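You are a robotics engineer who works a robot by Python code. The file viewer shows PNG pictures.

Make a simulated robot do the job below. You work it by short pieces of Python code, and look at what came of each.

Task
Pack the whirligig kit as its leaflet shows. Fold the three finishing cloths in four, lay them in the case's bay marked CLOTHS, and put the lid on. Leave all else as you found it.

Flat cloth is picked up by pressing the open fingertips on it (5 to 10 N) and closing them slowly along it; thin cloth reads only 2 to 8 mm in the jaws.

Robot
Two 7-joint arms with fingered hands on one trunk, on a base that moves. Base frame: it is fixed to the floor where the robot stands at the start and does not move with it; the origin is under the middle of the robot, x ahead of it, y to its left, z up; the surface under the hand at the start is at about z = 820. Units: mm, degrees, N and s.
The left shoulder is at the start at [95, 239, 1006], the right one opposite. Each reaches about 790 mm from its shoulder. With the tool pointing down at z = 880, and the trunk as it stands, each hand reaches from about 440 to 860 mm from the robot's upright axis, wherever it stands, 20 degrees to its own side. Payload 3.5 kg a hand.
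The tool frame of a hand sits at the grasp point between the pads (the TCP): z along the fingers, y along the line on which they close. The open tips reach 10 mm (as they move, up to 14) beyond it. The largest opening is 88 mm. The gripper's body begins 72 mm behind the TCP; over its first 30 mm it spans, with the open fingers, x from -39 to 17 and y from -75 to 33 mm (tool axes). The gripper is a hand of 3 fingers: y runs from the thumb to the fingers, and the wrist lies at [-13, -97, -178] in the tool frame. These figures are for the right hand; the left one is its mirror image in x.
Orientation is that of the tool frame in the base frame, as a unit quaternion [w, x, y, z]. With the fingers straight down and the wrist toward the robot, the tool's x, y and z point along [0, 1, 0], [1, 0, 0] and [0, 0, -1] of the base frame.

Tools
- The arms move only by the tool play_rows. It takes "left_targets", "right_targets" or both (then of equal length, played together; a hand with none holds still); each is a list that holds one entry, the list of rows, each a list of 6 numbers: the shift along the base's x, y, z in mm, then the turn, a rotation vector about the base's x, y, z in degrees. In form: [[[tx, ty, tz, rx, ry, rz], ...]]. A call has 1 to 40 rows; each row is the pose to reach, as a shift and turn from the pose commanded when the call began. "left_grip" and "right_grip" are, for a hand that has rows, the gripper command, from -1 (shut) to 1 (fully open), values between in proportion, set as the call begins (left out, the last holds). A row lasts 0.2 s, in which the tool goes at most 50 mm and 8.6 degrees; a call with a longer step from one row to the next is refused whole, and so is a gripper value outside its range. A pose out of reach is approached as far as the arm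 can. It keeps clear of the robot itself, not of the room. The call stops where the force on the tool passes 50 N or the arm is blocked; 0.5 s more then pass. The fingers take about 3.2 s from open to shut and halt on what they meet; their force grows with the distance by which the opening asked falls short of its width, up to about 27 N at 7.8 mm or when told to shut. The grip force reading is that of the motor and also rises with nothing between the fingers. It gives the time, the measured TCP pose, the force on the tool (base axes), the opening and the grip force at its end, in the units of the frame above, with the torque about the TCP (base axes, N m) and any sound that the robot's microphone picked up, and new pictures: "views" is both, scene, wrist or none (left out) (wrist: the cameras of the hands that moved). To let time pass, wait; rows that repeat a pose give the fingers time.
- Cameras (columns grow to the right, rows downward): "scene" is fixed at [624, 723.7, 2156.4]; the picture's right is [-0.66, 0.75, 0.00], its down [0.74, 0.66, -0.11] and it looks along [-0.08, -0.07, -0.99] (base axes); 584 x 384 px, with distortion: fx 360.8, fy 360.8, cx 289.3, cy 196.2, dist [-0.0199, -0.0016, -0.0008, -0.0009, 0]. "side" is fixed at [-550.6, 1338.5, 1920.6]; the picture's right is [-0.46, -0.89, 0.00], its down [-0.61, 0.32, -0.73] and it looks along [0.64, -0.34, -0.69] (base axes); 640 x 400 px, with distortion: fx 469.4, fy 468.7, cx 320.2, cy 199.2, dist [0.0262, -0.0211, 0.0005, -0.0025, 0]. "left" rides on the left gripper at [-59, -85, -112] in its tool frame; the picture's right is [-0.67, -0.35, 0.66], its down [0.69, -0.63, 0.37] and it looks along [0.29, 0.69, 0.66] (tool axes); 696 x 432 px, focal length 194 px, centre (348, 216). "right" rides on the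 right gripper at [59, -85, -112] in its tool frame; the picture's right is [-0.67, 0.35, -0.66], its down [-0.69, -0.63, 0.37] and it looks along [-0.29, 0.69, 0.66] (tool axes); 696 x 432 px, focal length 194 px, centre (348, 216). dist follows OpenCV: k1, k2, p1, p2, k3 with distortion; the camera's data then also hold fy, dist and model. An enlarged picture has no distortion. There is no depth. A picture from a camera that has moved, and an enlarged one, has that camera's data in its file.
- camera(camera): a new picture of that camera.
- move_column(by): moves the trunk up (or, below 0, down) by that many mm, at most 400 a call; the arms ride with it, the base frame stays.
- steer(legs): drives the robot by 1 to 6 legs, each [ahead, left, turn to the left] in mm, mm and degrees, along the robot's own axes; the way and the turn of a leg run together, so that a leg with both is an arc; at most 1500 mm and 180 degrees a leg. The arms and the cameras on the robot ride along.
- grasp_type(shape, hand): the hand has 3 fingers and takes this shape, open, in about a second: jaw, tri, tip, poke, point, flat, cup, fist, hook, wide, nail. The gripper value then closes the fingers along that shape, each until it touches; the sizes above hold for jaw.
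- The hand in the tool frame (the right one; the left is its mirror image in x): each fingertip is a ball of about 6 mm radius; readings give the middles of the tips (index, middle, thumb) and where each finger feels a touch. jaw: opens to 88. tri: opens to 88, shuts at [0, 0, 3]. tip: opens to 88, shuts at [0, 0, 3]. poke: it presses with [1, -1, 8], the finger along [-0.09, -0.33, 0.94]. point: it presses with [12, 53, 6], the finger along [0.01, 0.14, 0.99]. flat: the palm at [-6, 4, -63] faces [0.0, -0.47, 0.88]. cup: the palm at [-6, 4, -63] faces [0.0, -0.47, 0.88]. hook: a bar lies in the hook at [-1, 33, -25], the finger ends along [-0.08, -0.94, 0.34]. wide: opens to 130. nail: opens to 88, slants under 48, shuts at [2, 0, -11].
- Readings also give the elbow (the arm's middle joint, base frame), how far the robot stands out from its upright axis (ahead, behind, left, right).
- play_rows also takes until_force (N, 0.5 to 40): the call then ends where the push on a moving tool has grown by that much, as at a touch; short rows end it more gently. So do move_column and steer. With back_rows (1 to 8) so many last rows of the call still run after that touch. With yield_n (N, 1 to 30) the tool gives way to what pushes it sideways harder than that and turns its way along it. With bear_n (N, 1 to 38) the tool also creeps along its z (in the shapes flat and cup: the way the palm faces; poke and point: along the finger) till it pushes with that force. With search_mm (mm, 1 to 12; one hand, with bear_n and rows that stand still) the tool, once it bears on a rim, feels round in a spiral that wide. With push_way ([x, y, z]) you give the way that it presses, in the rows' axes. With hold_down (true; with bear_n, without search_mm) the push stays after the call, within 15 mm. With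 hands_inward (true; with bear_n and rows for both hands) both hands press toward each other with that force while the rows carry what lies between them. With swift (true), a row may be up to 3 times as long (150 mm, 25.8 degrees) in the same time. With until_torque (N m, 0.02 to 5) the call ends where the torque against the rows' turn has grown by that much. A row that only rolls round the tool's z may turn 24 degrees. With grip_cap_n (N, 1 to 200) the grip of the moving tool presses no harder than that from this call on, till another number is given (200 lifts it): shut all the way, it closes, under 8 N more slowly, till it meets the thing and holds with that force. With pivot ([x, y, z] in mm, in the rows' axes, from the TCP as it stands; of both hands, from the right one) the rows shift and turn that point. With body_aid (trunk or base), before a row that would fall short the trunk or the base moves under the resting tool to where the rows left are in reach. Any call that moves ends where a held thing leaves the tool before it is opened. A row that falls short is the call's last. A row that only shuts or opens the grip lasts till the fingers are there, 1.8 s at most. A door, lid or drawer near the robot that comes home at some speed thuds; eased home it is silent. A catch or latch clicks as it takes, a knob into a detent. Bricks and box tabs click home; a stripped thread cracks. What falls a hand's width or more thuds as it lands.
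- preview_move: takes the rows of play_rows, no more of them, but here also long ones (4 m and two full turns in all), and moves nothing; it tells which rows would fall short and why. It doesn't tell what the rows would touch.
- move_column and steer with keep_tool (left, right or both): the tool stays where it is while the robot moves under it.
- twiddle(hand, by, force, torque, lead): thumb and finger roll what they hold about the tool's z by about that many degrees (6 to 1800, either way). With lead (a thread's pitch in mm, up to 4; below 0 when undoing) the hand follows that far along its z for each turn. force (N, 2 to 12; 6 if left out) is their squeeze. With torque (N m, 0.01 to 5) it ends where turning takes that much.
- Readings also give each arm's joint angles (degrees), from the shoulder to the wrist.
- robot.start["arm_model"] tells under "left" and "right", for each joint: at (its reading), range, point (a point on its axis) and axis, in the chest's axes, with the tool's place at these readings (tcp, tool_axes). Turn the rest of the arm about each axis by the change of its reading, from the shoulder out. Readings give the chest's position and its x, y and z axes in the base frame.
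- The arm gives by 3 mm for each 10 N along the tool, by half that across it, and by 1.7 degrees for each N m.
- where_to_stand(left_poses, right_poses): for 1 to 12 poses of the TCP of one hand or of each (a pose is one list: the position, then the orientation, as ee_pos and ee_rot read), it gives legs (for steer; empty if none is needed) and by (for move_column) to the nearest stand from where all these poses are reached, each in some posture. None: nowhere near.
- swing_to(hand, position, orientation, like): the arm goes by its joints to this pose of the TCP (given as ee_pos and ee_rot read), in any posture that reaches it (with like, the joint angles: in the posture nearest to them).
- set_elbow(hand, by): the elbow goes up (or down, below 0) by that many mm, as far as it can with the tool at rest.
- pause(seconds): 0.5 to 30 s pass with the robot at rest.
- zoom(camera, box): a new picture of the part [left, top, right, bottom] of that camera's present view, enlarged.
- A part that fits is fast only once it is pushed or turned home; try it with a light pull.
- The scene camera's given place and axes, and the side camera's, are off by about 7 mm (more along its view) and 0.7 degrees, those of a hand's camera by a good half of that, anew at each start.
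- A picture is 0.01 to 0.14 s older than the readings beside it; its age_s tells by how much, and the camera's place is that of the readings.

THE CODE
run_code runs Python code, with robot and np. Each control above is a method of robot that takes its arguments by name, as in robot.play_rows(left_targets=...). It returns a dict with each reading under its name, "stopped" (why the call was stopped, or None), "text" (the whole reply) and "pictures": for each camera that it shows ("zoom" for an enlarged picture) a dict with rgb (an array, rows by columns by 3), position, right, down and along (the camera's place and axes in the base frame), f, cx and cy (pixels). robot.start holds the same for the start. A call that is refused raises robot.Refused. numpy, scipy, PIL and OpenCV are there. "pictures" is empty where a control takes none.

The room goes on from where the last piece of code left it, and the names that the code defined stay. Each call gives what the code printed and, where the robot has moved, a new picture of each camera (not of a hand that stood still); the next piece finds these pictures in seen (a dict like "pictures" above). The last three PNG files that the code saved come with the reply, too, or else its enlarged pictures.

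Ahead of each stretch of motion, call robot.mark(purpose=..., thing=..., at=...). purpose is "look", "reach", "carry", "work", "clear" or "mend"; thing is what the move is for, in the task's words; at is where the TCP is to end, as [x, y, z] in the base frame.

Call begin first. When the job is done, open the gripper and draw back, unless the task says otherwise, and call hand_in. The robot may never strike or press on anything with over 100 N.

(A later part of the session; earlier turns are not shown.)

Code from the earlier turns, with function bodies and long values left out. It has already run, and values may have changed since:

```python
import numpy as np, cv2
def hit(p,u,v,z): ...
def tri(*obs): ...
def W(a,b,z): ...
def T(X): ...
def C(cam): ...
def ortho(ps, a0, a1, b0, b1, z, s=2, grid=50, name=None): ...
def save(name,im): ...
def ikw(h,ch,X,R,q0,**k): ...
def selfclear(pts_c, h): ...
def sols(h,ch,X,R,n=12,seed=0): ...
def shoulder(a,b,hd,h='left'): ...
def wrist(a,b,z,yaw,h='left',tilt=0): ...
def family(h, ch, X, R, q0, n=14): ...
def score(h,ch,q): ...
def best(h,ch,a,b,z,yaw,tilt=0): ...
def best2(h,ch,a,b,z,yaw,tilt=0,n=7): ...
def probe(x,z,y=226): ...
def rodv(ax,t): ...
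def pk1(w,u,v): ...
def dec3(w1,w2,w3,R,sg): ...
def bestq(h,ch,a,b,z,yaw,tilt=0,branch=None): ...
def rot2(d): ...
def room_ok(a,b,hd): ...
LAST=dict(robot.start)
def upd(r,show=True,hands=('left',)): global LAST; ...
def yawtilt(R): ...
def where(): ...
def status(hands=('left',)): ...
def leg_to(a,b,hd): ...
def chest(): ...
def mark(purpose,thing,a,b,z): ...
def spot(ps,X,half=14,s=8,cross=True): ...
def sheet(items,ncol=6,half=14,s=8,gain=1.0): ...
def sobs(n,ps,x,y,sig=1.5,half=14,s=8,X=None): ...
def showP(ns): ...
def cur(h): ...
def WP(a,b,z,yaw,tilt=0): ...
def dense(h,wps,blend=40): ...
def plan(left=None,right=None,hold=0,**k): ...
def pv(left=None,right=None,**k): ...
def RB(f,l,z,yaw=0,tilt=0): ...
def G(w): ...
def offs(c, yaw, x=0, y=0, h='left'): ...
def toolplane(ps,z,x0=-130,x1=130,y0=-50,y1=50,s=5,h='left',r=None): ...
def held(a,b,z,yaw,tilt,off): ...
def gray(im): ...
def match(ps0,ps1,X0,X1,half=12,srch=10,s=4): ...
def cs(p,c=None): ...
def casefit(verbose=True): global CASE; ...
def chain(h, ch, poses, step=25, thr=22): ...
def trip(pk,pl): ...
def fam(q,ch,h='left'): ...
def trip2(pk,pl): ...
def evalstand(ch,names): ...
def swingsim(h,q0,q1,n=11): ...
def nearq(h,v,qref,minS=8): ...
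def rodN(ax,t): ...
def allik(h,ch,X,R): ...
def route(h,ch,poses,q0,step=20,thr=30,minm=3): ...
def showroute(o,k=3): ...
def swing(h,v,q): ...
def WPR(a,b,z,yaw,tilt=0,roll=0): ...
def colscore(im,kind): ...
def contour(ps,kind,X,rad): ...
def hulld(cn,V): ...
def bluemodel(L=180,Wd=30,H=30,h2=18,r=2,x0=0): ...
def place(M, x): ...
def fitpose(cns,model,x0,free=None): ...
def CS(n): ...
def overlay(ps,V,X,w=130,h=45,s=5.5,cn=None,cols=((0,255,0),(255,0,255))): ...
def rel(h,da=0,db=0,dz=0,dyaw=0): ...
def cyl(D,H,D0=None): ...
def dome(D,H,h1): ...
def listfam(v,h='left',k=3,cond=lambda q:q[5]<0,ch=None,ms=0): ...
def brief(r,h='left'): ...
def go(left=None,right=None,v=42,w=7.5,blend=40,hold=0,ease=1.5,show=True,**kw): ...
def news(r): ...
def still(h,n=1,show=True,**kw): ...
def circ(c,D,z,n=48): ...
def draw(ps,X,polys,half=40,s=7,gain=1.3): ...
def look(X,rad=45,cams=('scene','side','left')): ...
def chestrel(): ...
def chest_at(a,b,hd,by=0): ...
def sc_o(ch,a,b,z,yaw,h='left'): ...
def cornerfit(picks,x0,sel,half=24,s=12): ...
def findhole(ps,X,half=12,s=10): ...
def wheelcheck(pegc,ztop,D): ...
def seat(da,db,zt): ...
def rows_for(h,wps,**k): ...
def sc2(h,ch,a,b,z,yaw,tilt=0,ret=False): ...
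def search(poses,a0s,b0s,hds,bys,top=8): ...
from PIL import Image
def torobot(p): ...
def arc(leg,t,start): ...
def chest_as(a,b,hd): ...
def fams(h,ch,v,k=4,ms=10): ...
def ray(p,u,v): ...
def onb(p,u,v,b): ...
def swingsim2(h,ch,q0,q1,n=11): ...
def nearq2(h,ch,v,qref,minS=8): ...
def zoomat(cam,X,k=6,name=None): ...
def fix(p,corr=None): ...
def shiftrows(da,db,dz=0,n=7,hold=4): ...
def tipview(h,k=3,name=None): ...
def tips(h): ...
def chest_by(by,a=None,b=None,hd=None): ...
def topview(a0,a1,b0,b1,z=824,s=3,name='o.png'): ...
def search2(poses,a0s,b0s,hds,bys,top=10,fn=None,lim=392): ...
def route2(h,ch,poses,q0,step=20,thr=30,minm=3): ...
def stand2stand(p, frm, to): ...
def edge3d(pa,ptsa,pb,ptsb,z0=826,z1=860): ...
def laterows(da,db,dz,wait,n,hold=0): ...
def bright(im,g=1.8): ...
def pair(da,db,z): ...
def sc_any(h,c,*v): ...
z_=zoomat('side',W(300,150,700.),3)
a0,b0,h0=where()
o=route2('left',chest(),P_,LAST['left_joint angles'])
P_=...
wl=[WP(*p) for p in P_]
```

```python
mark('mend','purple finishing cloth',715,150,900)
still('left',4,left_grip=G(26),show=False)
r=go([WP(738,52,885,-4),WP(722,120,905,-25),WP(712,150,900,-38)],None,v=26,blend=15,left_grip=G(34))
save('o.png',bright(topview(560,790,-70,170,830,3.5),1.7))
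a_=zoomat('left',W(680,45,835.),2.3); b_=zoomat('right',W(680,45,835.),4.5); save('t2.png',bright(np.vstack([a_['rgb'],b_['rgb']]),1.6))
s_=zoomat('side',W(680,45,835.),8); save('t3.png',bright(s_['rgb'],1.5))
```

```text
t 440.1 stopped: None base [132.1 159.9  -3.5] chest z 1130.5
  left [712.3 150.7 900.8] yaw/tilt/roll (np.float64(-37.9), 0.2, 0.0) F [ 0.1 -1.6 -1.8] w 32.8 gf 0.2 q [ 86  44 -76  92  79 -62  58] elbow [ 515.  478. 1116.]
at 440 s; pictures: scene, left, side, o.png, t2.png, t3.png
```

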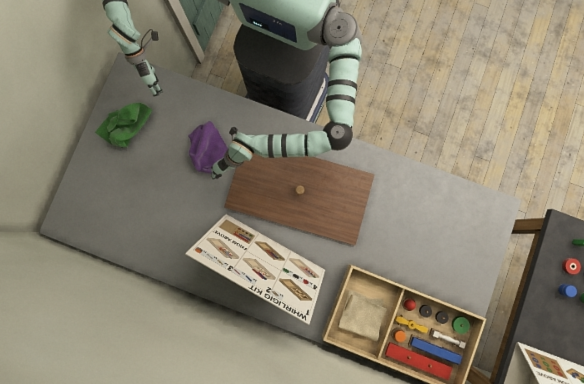

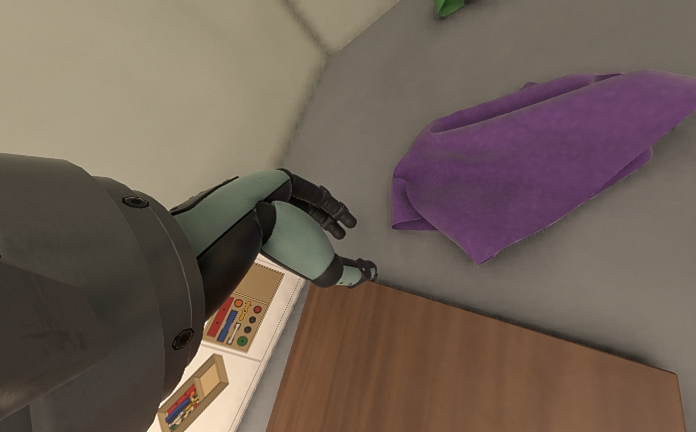

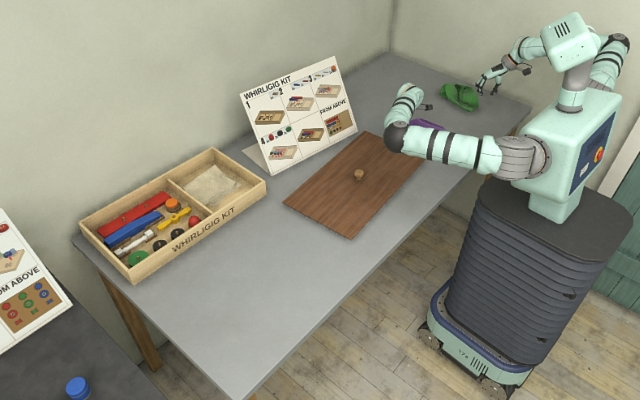

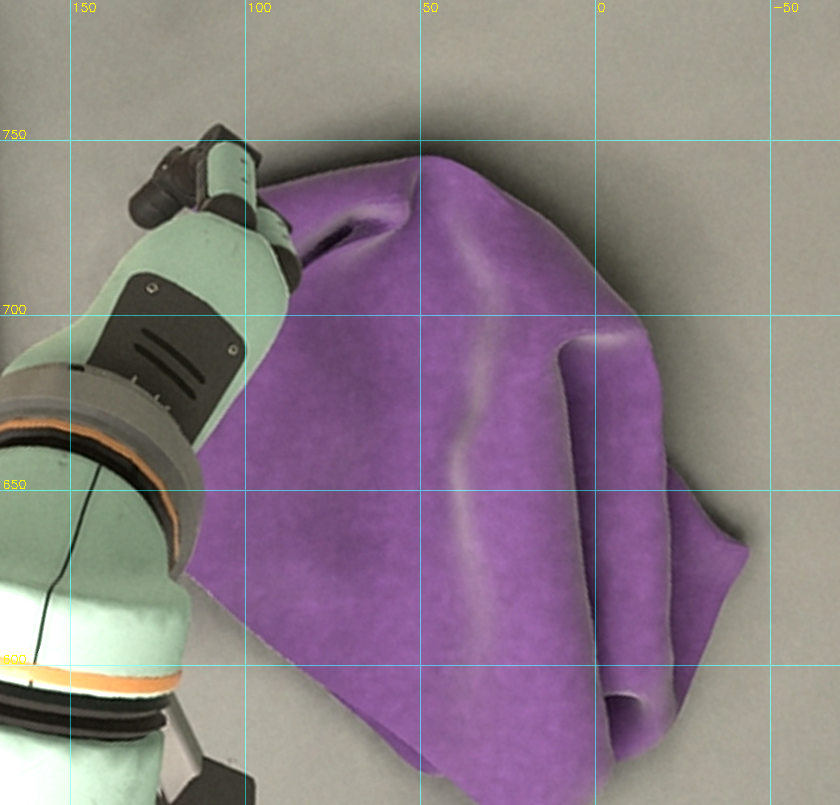

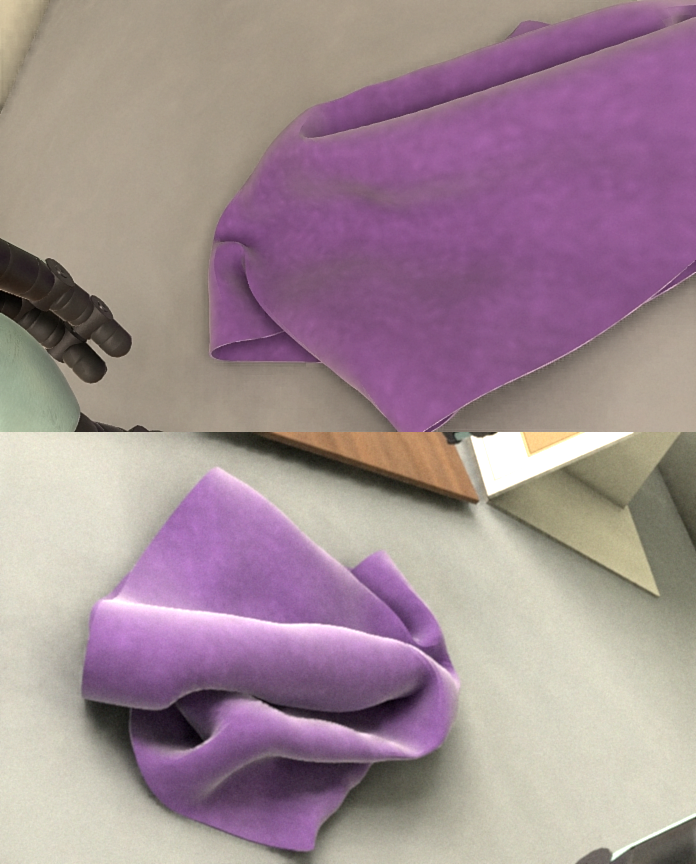

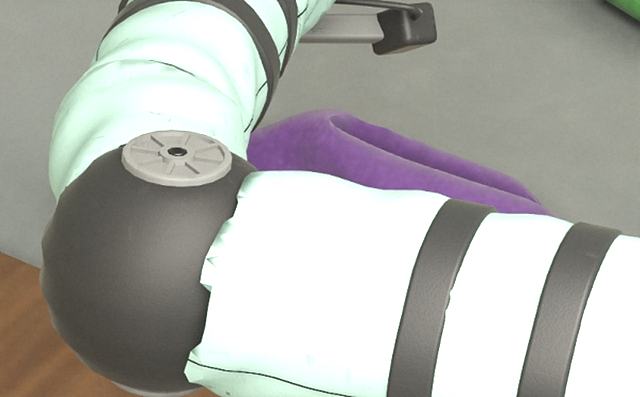

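```python
a_=zoomat('left',W(712,108,826.),6); save('t1.png',bright(a_['rgb'],1.9))
b_=zoomat('right',W(700,5,845.),7); save('t2.png',bright(b_['rgb'],1.5))
a2=zoomat('left',W(625,110,830.),4); save('t3.png',bright(a2['rgb'],1.9))
a1=zoomat('left',W(680,45,835.),2.3); b1=zoomat('right',W(680,45,835.),4.5); c1=zoomat('scene',W(680,30,835.),7)
print(T(hit(a1,212,355,824)),T(hit(a1,310,362,822)),T(tri((a1,212,352),(b1,383,118))[0]))
for nm,ul,ur in [('bend inner',(305,130),(428,245)),('bend outer',(305,105),(440,315))]:
    X=tri((a1,*ul),(b1,*ur)); print(nm,T(X[0]),X[1])
```

```text
[734.6 112.5 824. ] [686.5 108.9 822. ] [729.8 113.  831.6]
bend inner [694.9  16.5 860.6] [0.8, 0.8]
bend outer [703.9  -9.  848.5] [2.3, 2.3]
at 440 s; pictures: t1.png, t2.png, t3.png
```

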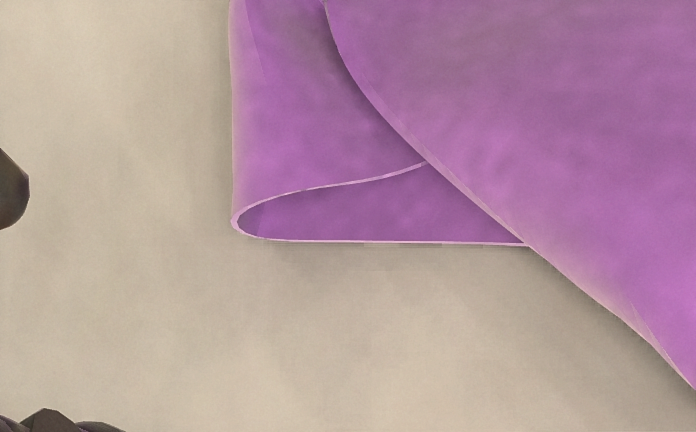

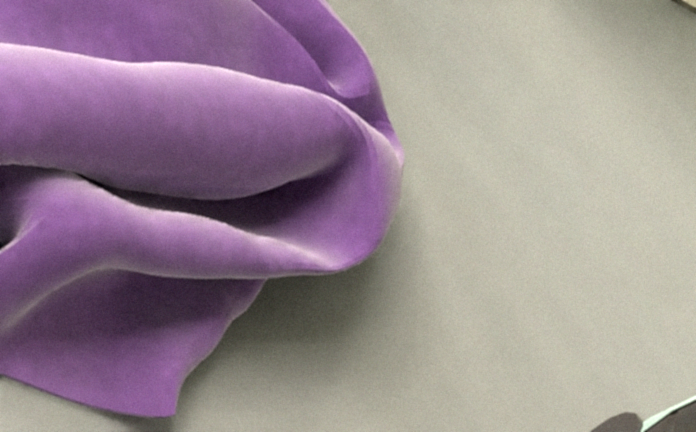

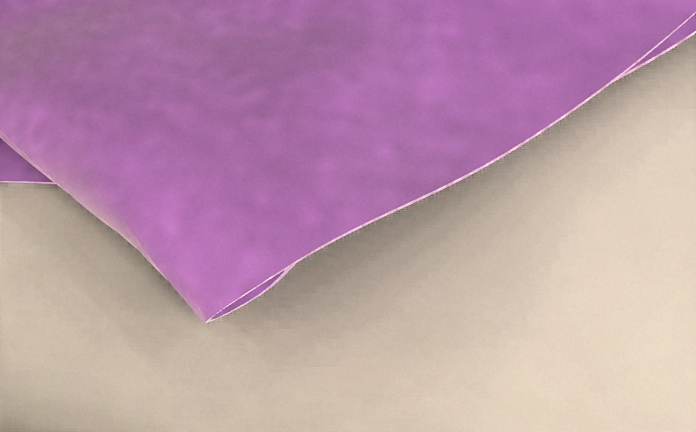

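```python
b_=zoomat('right',W(622,-25,830.),7); save('t2.png',bright(b_['rgb'],1.4))
c_=zoomat('scene',W(610,-10,830.),10); save('t1.png',bright(c_['rgb'],1.8))
save('o.png',bright(ortho([b_],560,690,-60,30,822,s=6,grid=10),1.4))
print(T(b_['position']))
```

```text
[ 429.2 -161.4 1073.4]
at 440 s; pictures: t2.png, t1.png, o.png
```

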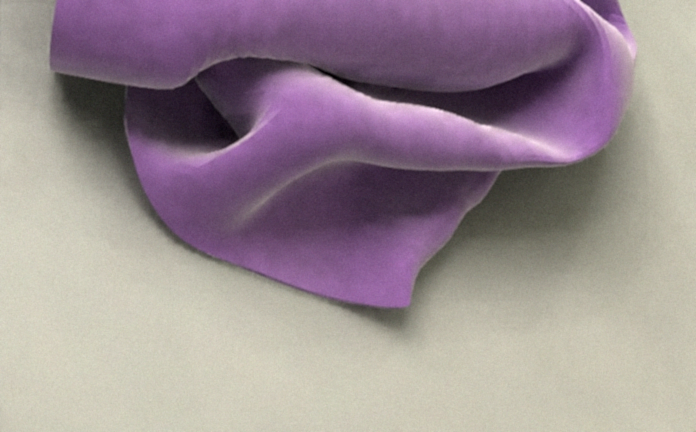

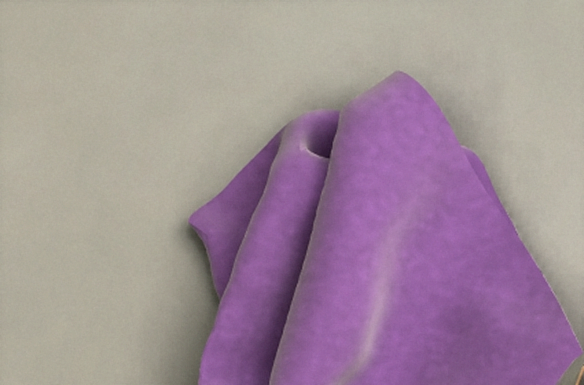

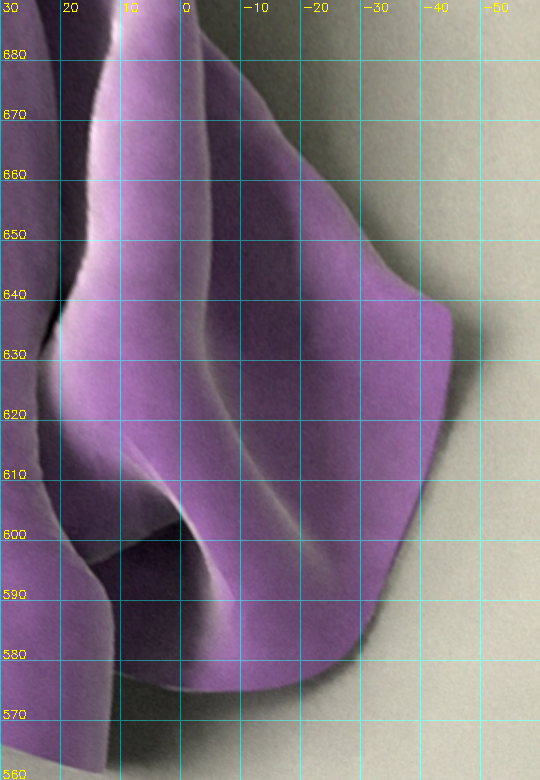

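```python
a1=zoomat('left',W(680,45,835.),2.3)
print(T(tri((a2,207,322),(b1,218,35))[0]))
wl=[WP(660,118,885,-68),WP(638.5,103,862,-77,2)]
wr=[WP(600,-60,905,5),WP(618,-33,866,-8,1)]
pv(wl,wr,v=28,blend=15)
mark('mend','purple finishing cloth',638,103,832)
r=go(wl,wr,v=28,blend=15,left_grip=G(24),right_grip=G(22)); print(tips('left'),tips('right'))
a_=tipview('left',3); b_=tipview('right',3); save('tips.png',bright(np.vstack([a_['rgb'],b_['rgb']]),1.5))
save('t1.png',bright(zoomat('right',W(635,110,830.),5)['rgb'],1.6))
```

```text
[644.7 134.4 828.5]
9 rows: every row is in reach
t 442.4 stopped: None base [132.1 159.9  -3.5] chest z 1130.5
  left [638.1 103.3 861.9] yaw/tilt/roll (np.float64(-77.1), 1.7, -0.2) F [ 0.7  0.4 -1.3] w 24.4 gf 0.0 q [ 79  39 -72  92  97 -53   7] elbow [ 511.  468. 1074.]
  right [617.4 -33.  865.9] yaw/tilt/roll (np.float64(-7.7), 0.9, -0.4) F [-0.6 -1.4  0.4] w 22.7 gf 0.0 q [  54   52  -50  122   66 -108  108] elbow [ 384. -284. 1012.]
[[637.5  83.9 859.5]
 [650.5  89.1 859.9]
 [633.5 121.8 859.1]] [[634.5 -30.1 863.1]
 [633.2 -44.1 863.2]
 [599.4 -30.7 863.5]]
at 442 s; pictures: scene, right, left, side, tips.png, t1.png
```

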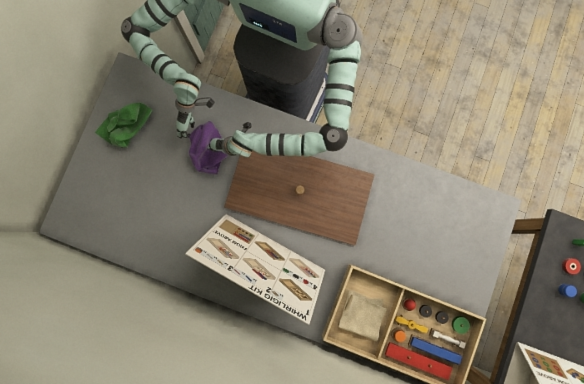

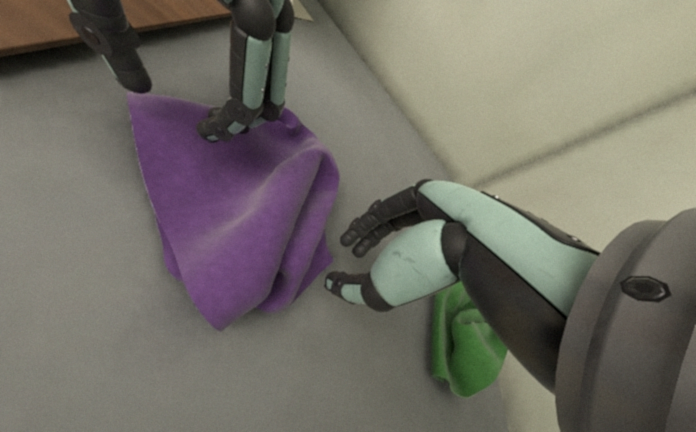

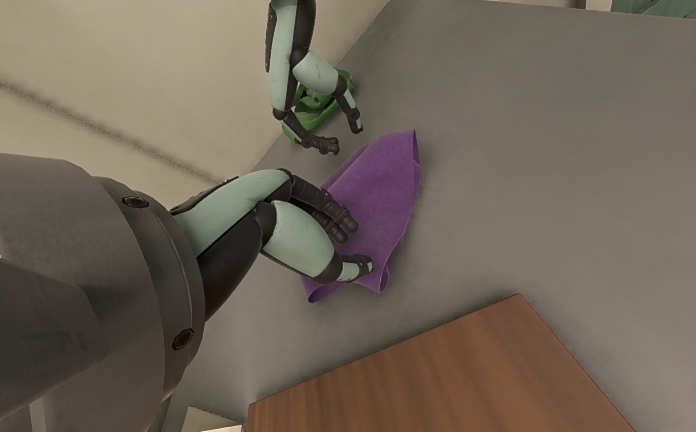

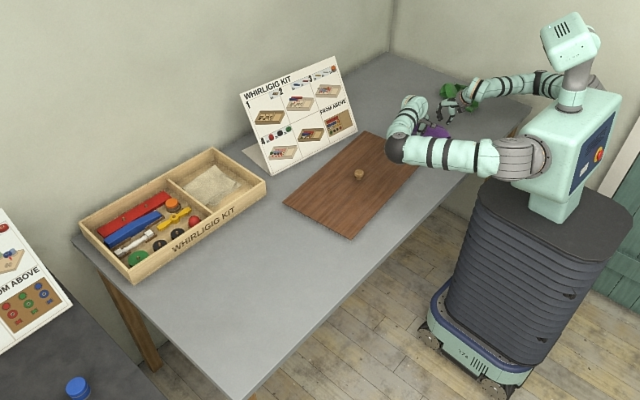

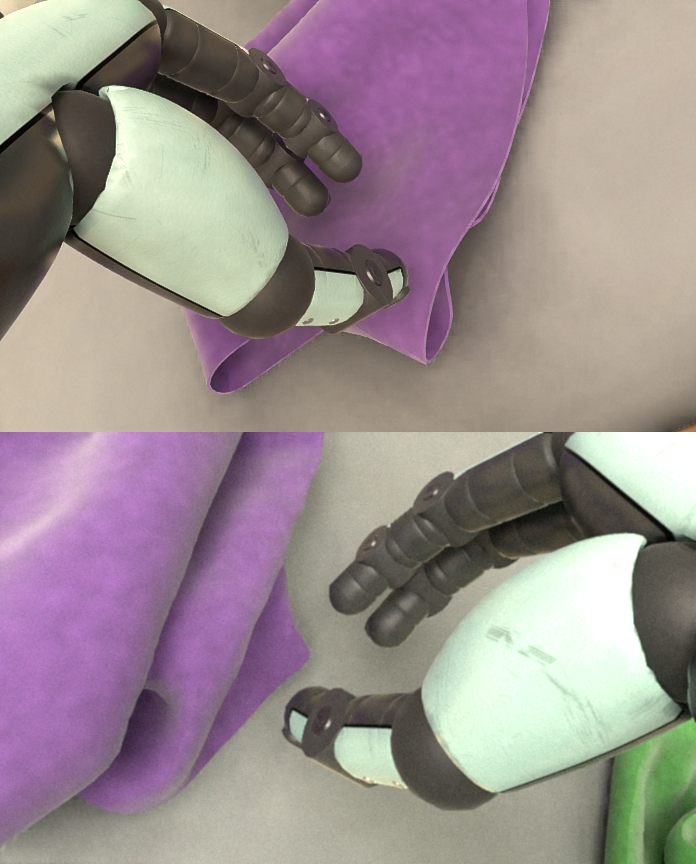

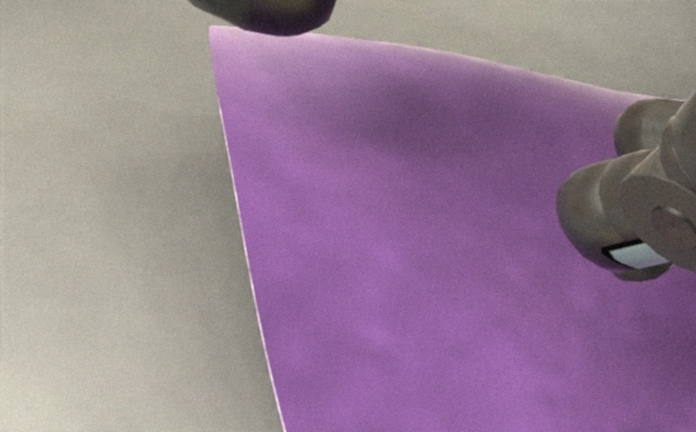

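```python
wl=[WP(630,160,895,-68),WP(600,270,935,-55)]
wr=[WP(618,-31.5,850,-8,1),WP(618,-31.5,835,-8,1)]
mark('mend','purple finishing cloth',618,-31,831)
r=go(wl,wr,v=26,blend=15); print(tips('right'))
still('right',3,bear_n=6)
save('t1.png',bright(tipview('right',3)['rgb'],1.5))
r=still('right',7,right_grip=-1,bear_n=6,grip_cap_n=7); print(r['right_fingertips'])
save('t2.png',bright(tipview('right',3)['rgb'],1.5))
```

```text
t 445.2 stopped: None base [132.1 159.9  -3.5] chest z 1130.5
  left [600.4 270.2 934.5] yaw/tilt/roll (np.float64(-55.0), 0.1, 0.2) F [-0.5 -1.6 -2.7] w 24.4 gf 0.0 q [ 78  74 -69 124  91 -56  35] elbow [ 428.  614. 1150.]
  right [618.2 -31.7 834.9] yaw/tilt/roll (np.float64(-8.2), 0.9, 0.3) F [-0.8 -1.3  0. ] w 22.7 gf 0.0 q [  51   51  -52  119   59 -103  106] elbow [ 376. -282.  995.]
[[635.4 -28.9 832.2]
 [633.9 -42.9 832.1]
 [600.3 -29.2 832.5]]
t 446.3 stopped: None base [132.1 159.9  -3.5] chest z 1130.6
  right [618.4 -32.1 831.1] yaw/tilt/roll (np.float64(-8.0), 1.1, 0.4) F [-1.2 -0.5  5.8] w 23.2 gf 0.0 q [  50   51  -52  119   58 -102  106] elbow [ 374. -281.  993.]
t 449.3 stopped: None base [132.1 159.9  -3.5] chest z 1130.5
  right [618.4 -31.3 830.9] yaw/tilt/roll (np.float64(-8.0), 1.0, 0.4) F [-1.5 -0.2  5.5] w 0.0 gf 7.0 q [  50   51  -52  118   58 -102  106] elbow [ 374. -281.  993.]
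[[6.2, 0.8, 3.0], [-9.5, 1.7, 3.1], [-1.7, -1.4, 2.5]]
at 449 s; pictures: scene, right, left, side, t1.png, t2.png
```

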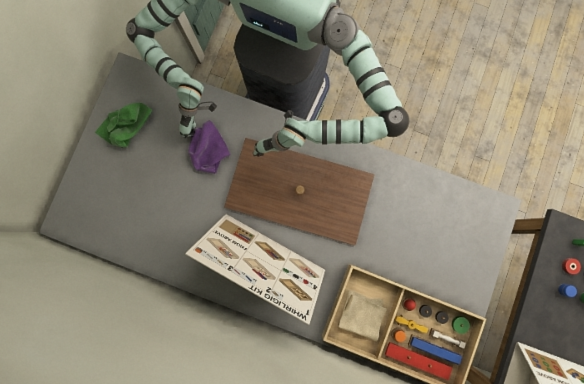

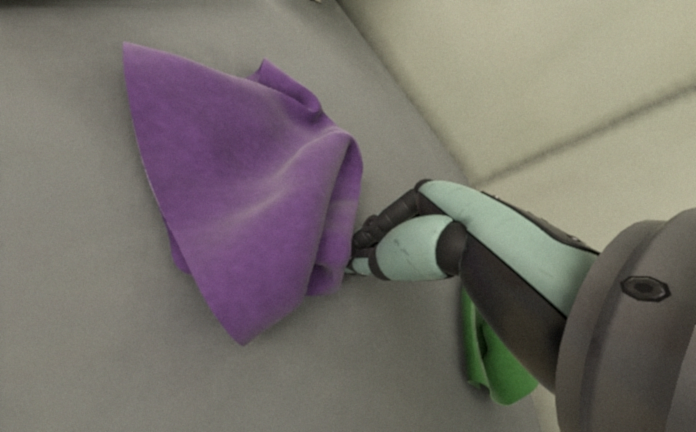

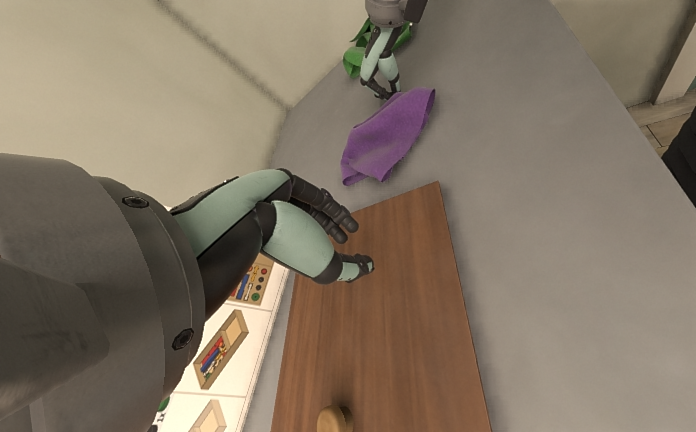

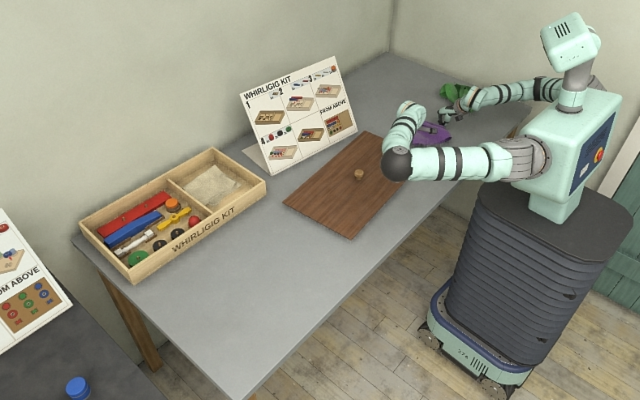

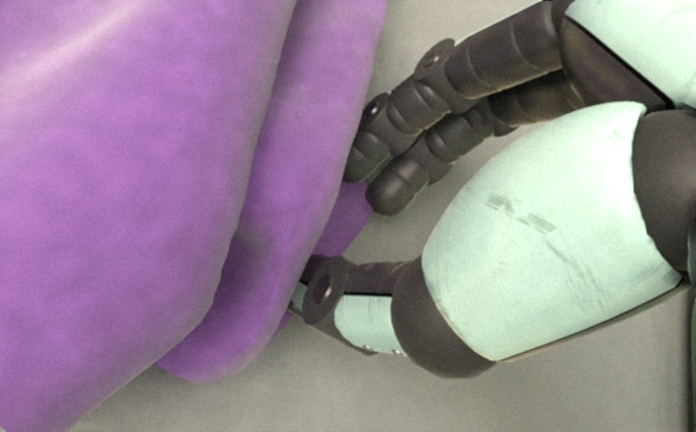

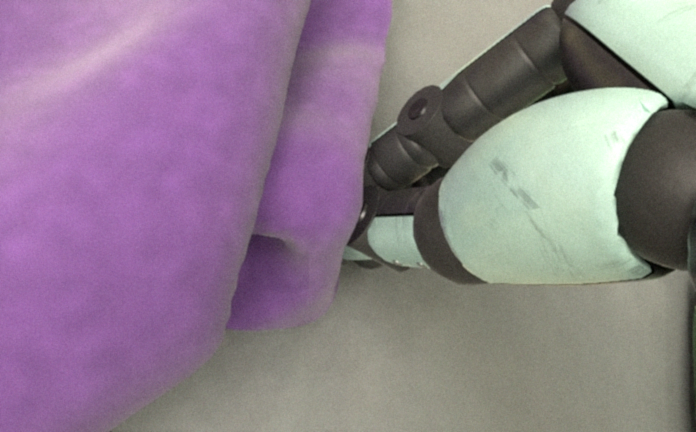

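```python
r=go(None,[WP(616,-38,850,-5,1),WP(612,-60,868,0,1)],v=14,blend=8); print(r['right_fingertips'])
save('t2.png',bright(tipview('right',2)['rgb'],1.5)); save('o.png',bright(topview(520,770,-100,170,826,3),1.7))
```

```text
t 450.8 stopped: None base [132.1 159.9  -3.5] chest z 1132.3
  right [612.2 -60.4 864.7] yaw/tilt/roll (np.float64(-0.1), 1.1, -0.2) F [ 0.5 -2.8 -0.6] w 0.0 gf 2.7 q [ 50  60 -48 123  63 -93  93] elbow [ 354. -315. 1027.]
[[4.9, 1.9, 3.0], [-9.0, 1.8, 3.3], [-1.3, -4.2, 1.6]]
at 451 s; pictures: scene, right, side, t2.png, o.png
```

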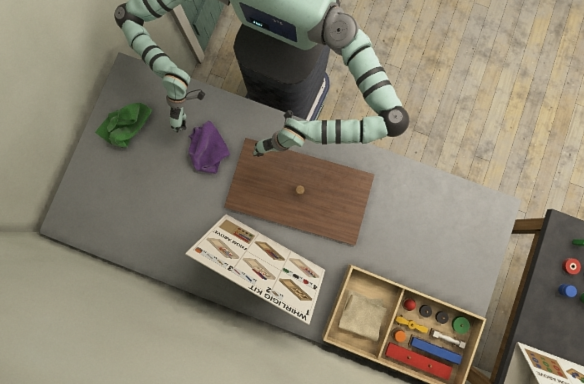

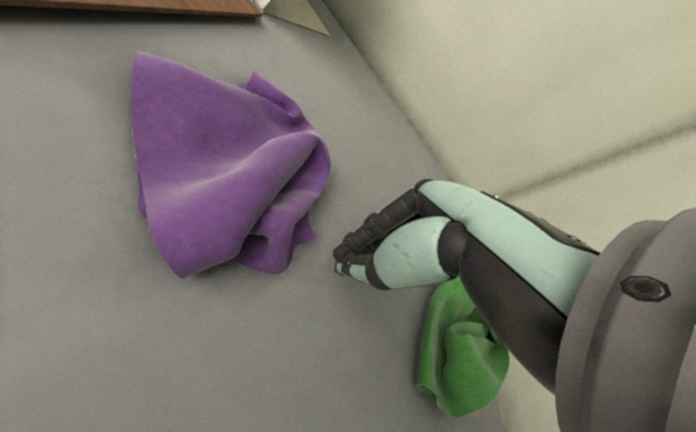

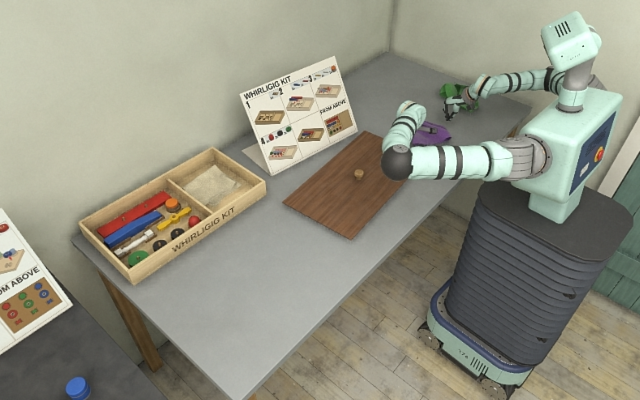

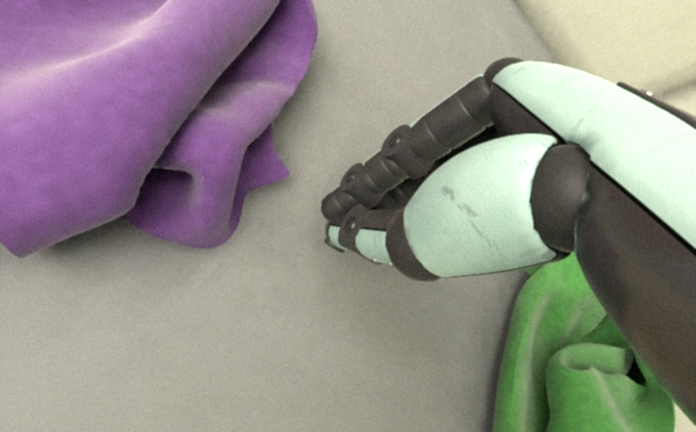

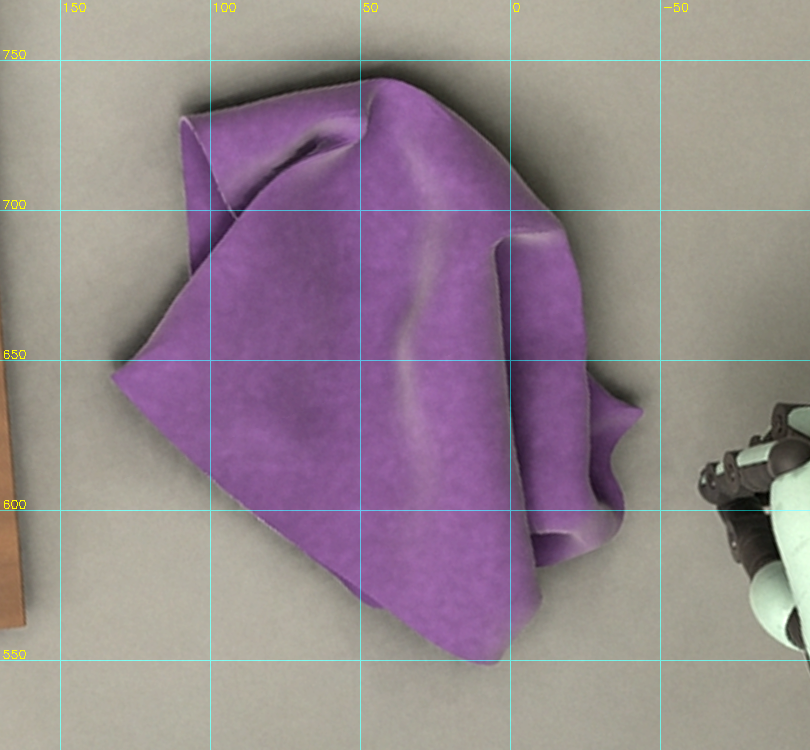

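```python
ps=C('scene'); pd=C('side')
save('sc.png',ps['rgb']); save('sd.png',pd['rgb'])
topview(400,900,-450,350,s=1.6)
status(('left','right'))
```

```text
t 450.8 stopped: None base [132.1 159.9  -3.5] chest z 1132.3
  left [600.7 269.1 934.3] yaw/tilt/roll (np.float64(-55.0), 0.1, 0.2) F [ 0.1 -1.3 -2.7] w 24.4 gf 0.1 q [ 78  74 -70 123  91 -55  35] elbow [ 428.  613. 1153.]
  right [612.2 -60.4 864.7] yaw/tilt/roll (np.float64(-0.1), 1.1, -0.2) F [ 0.5 -2.8 -0.6] w 0.0 gf 2.7 q [ 50  60 -48 123  63 -93  93] elbow [ 354. -315. 1027.]
at 451 s; pictures: sc.png, sd.png, o.png
```

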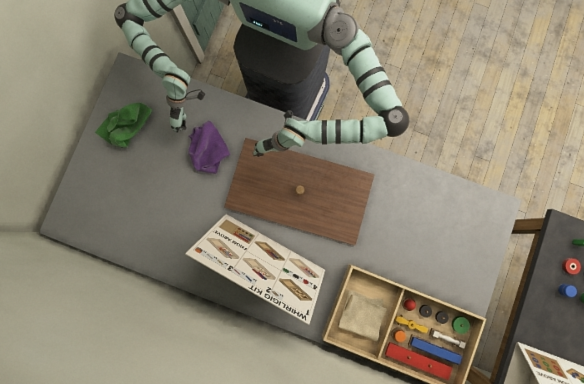

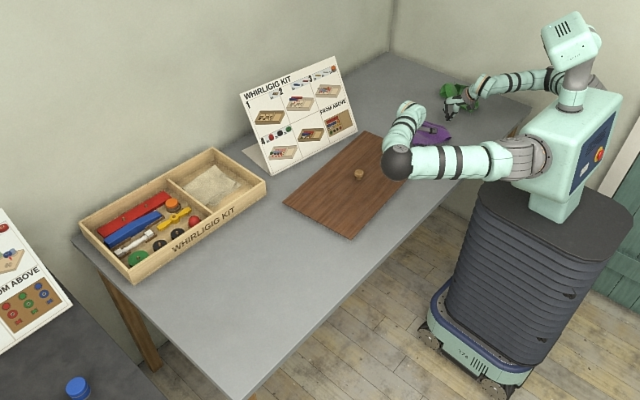

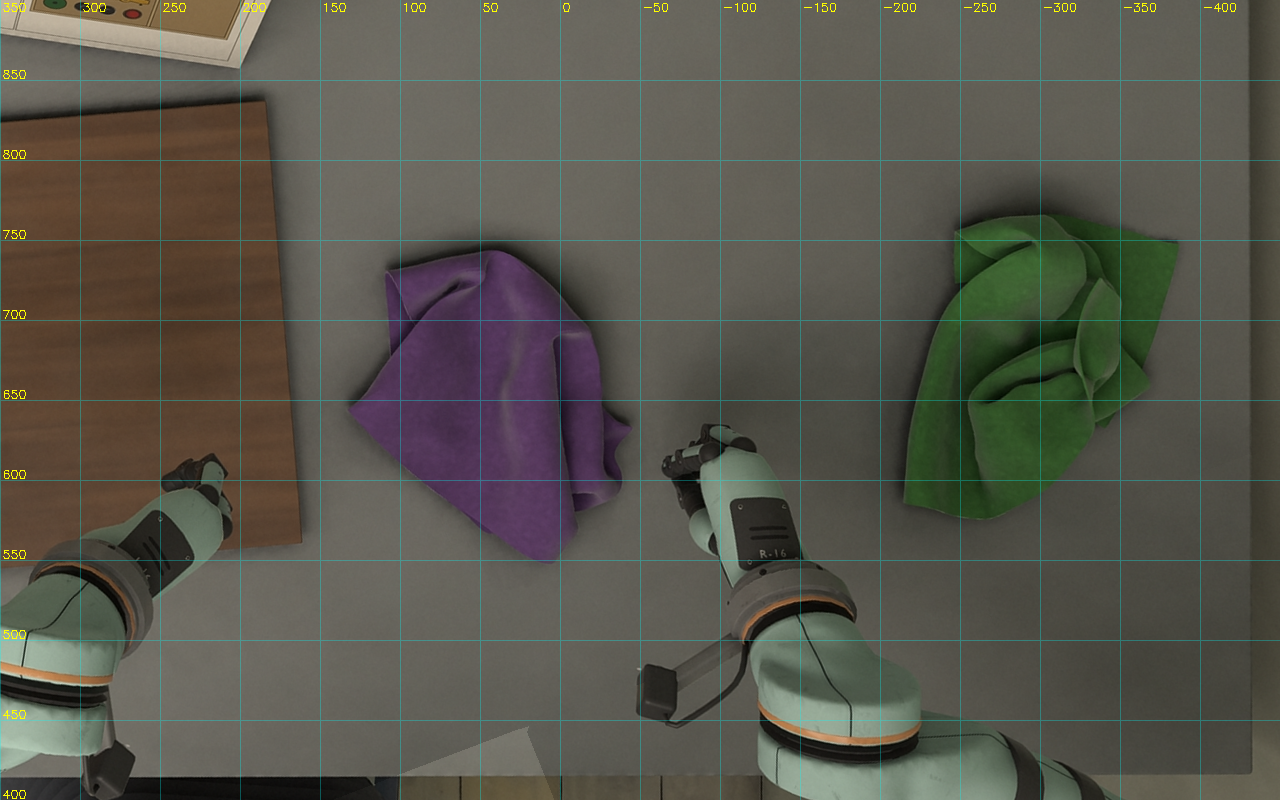

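```python
topview(520,780,-80,170,s=4,name='o.png')
im=np.array(Image.open('o.png')); Image.fromarray(bright(im,1.6)).save('o.png') if isinstance(bright(im,1.6),np.ndarray) else None
pr=zoomat('right',W(640,20,830.),3,'r.png'); pl=zoomat('left',W(650,50,830.),4,'l.png')
for n in ('r.png','l.png'):
    im=np.array(Image.open(n)); Image.fromarray(bright(im,1.6)).save(n)
```

```text
at 451 s; pictures: o.png, r.png, l.png
```

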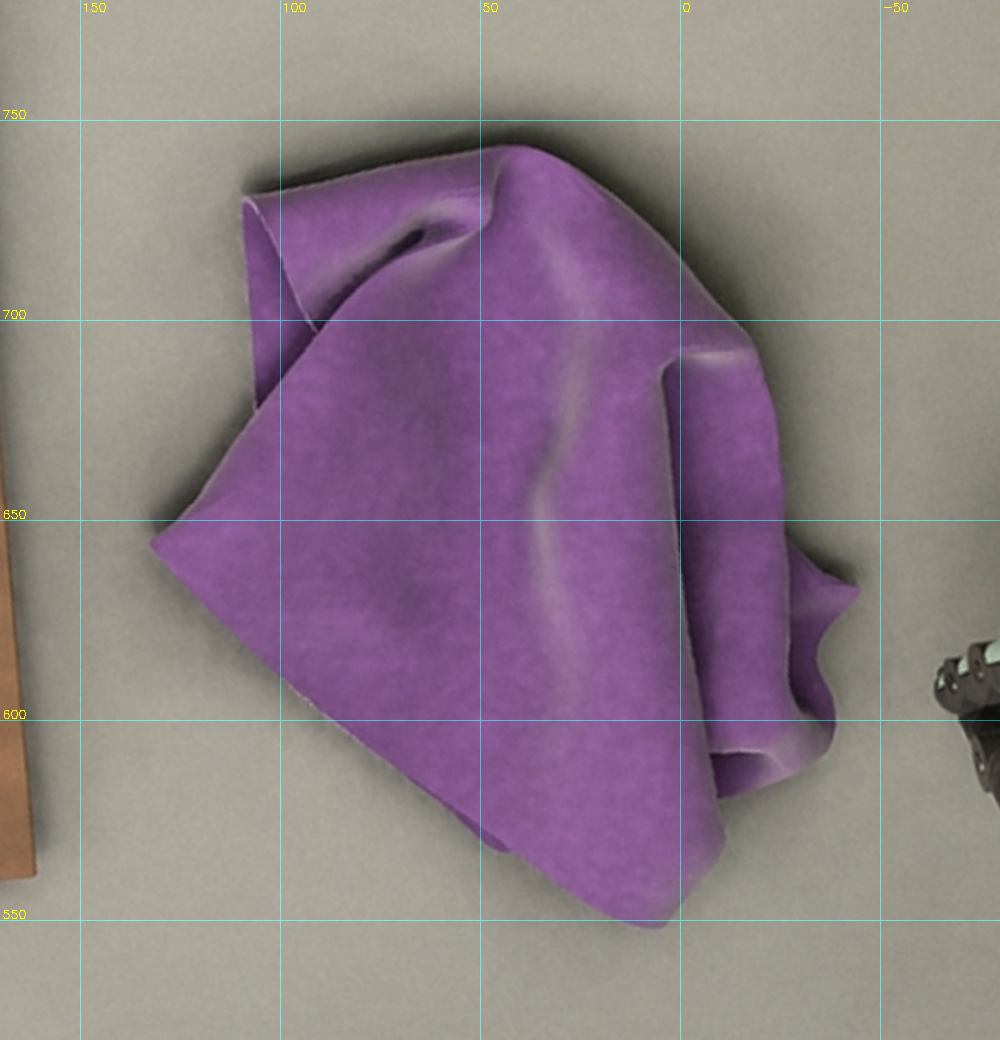

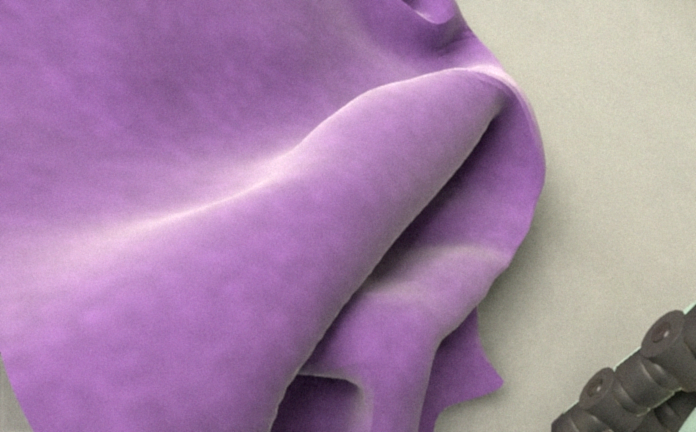

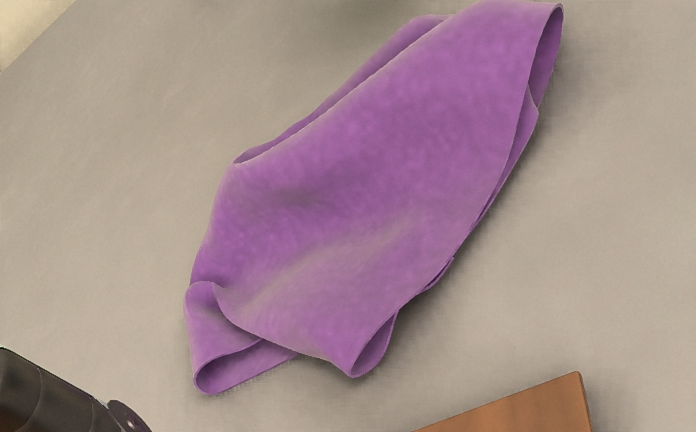

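```python
pl=C('left')
def zz(cam,X,k,name,g=1.7,up=2):
    p=zoomat(cam,W(*[float(x) for x in X]),k)
    im=cv2.resize(p['rgb'],None,fx=up,fy=up,interpolation=cv2.INTER_CUBIC); Image.fromarray(bright(im,g)).save(name); return p
p1=zz('left',(570,30,832),6,'l1.png'); p2=zz('left',(660,110,828),6,'l2.png'); p3=zz('right',(570,5,832),3,'r1.png')
```

```text
at 451 s; pictures: l1.png, l2.png, r1.png
```

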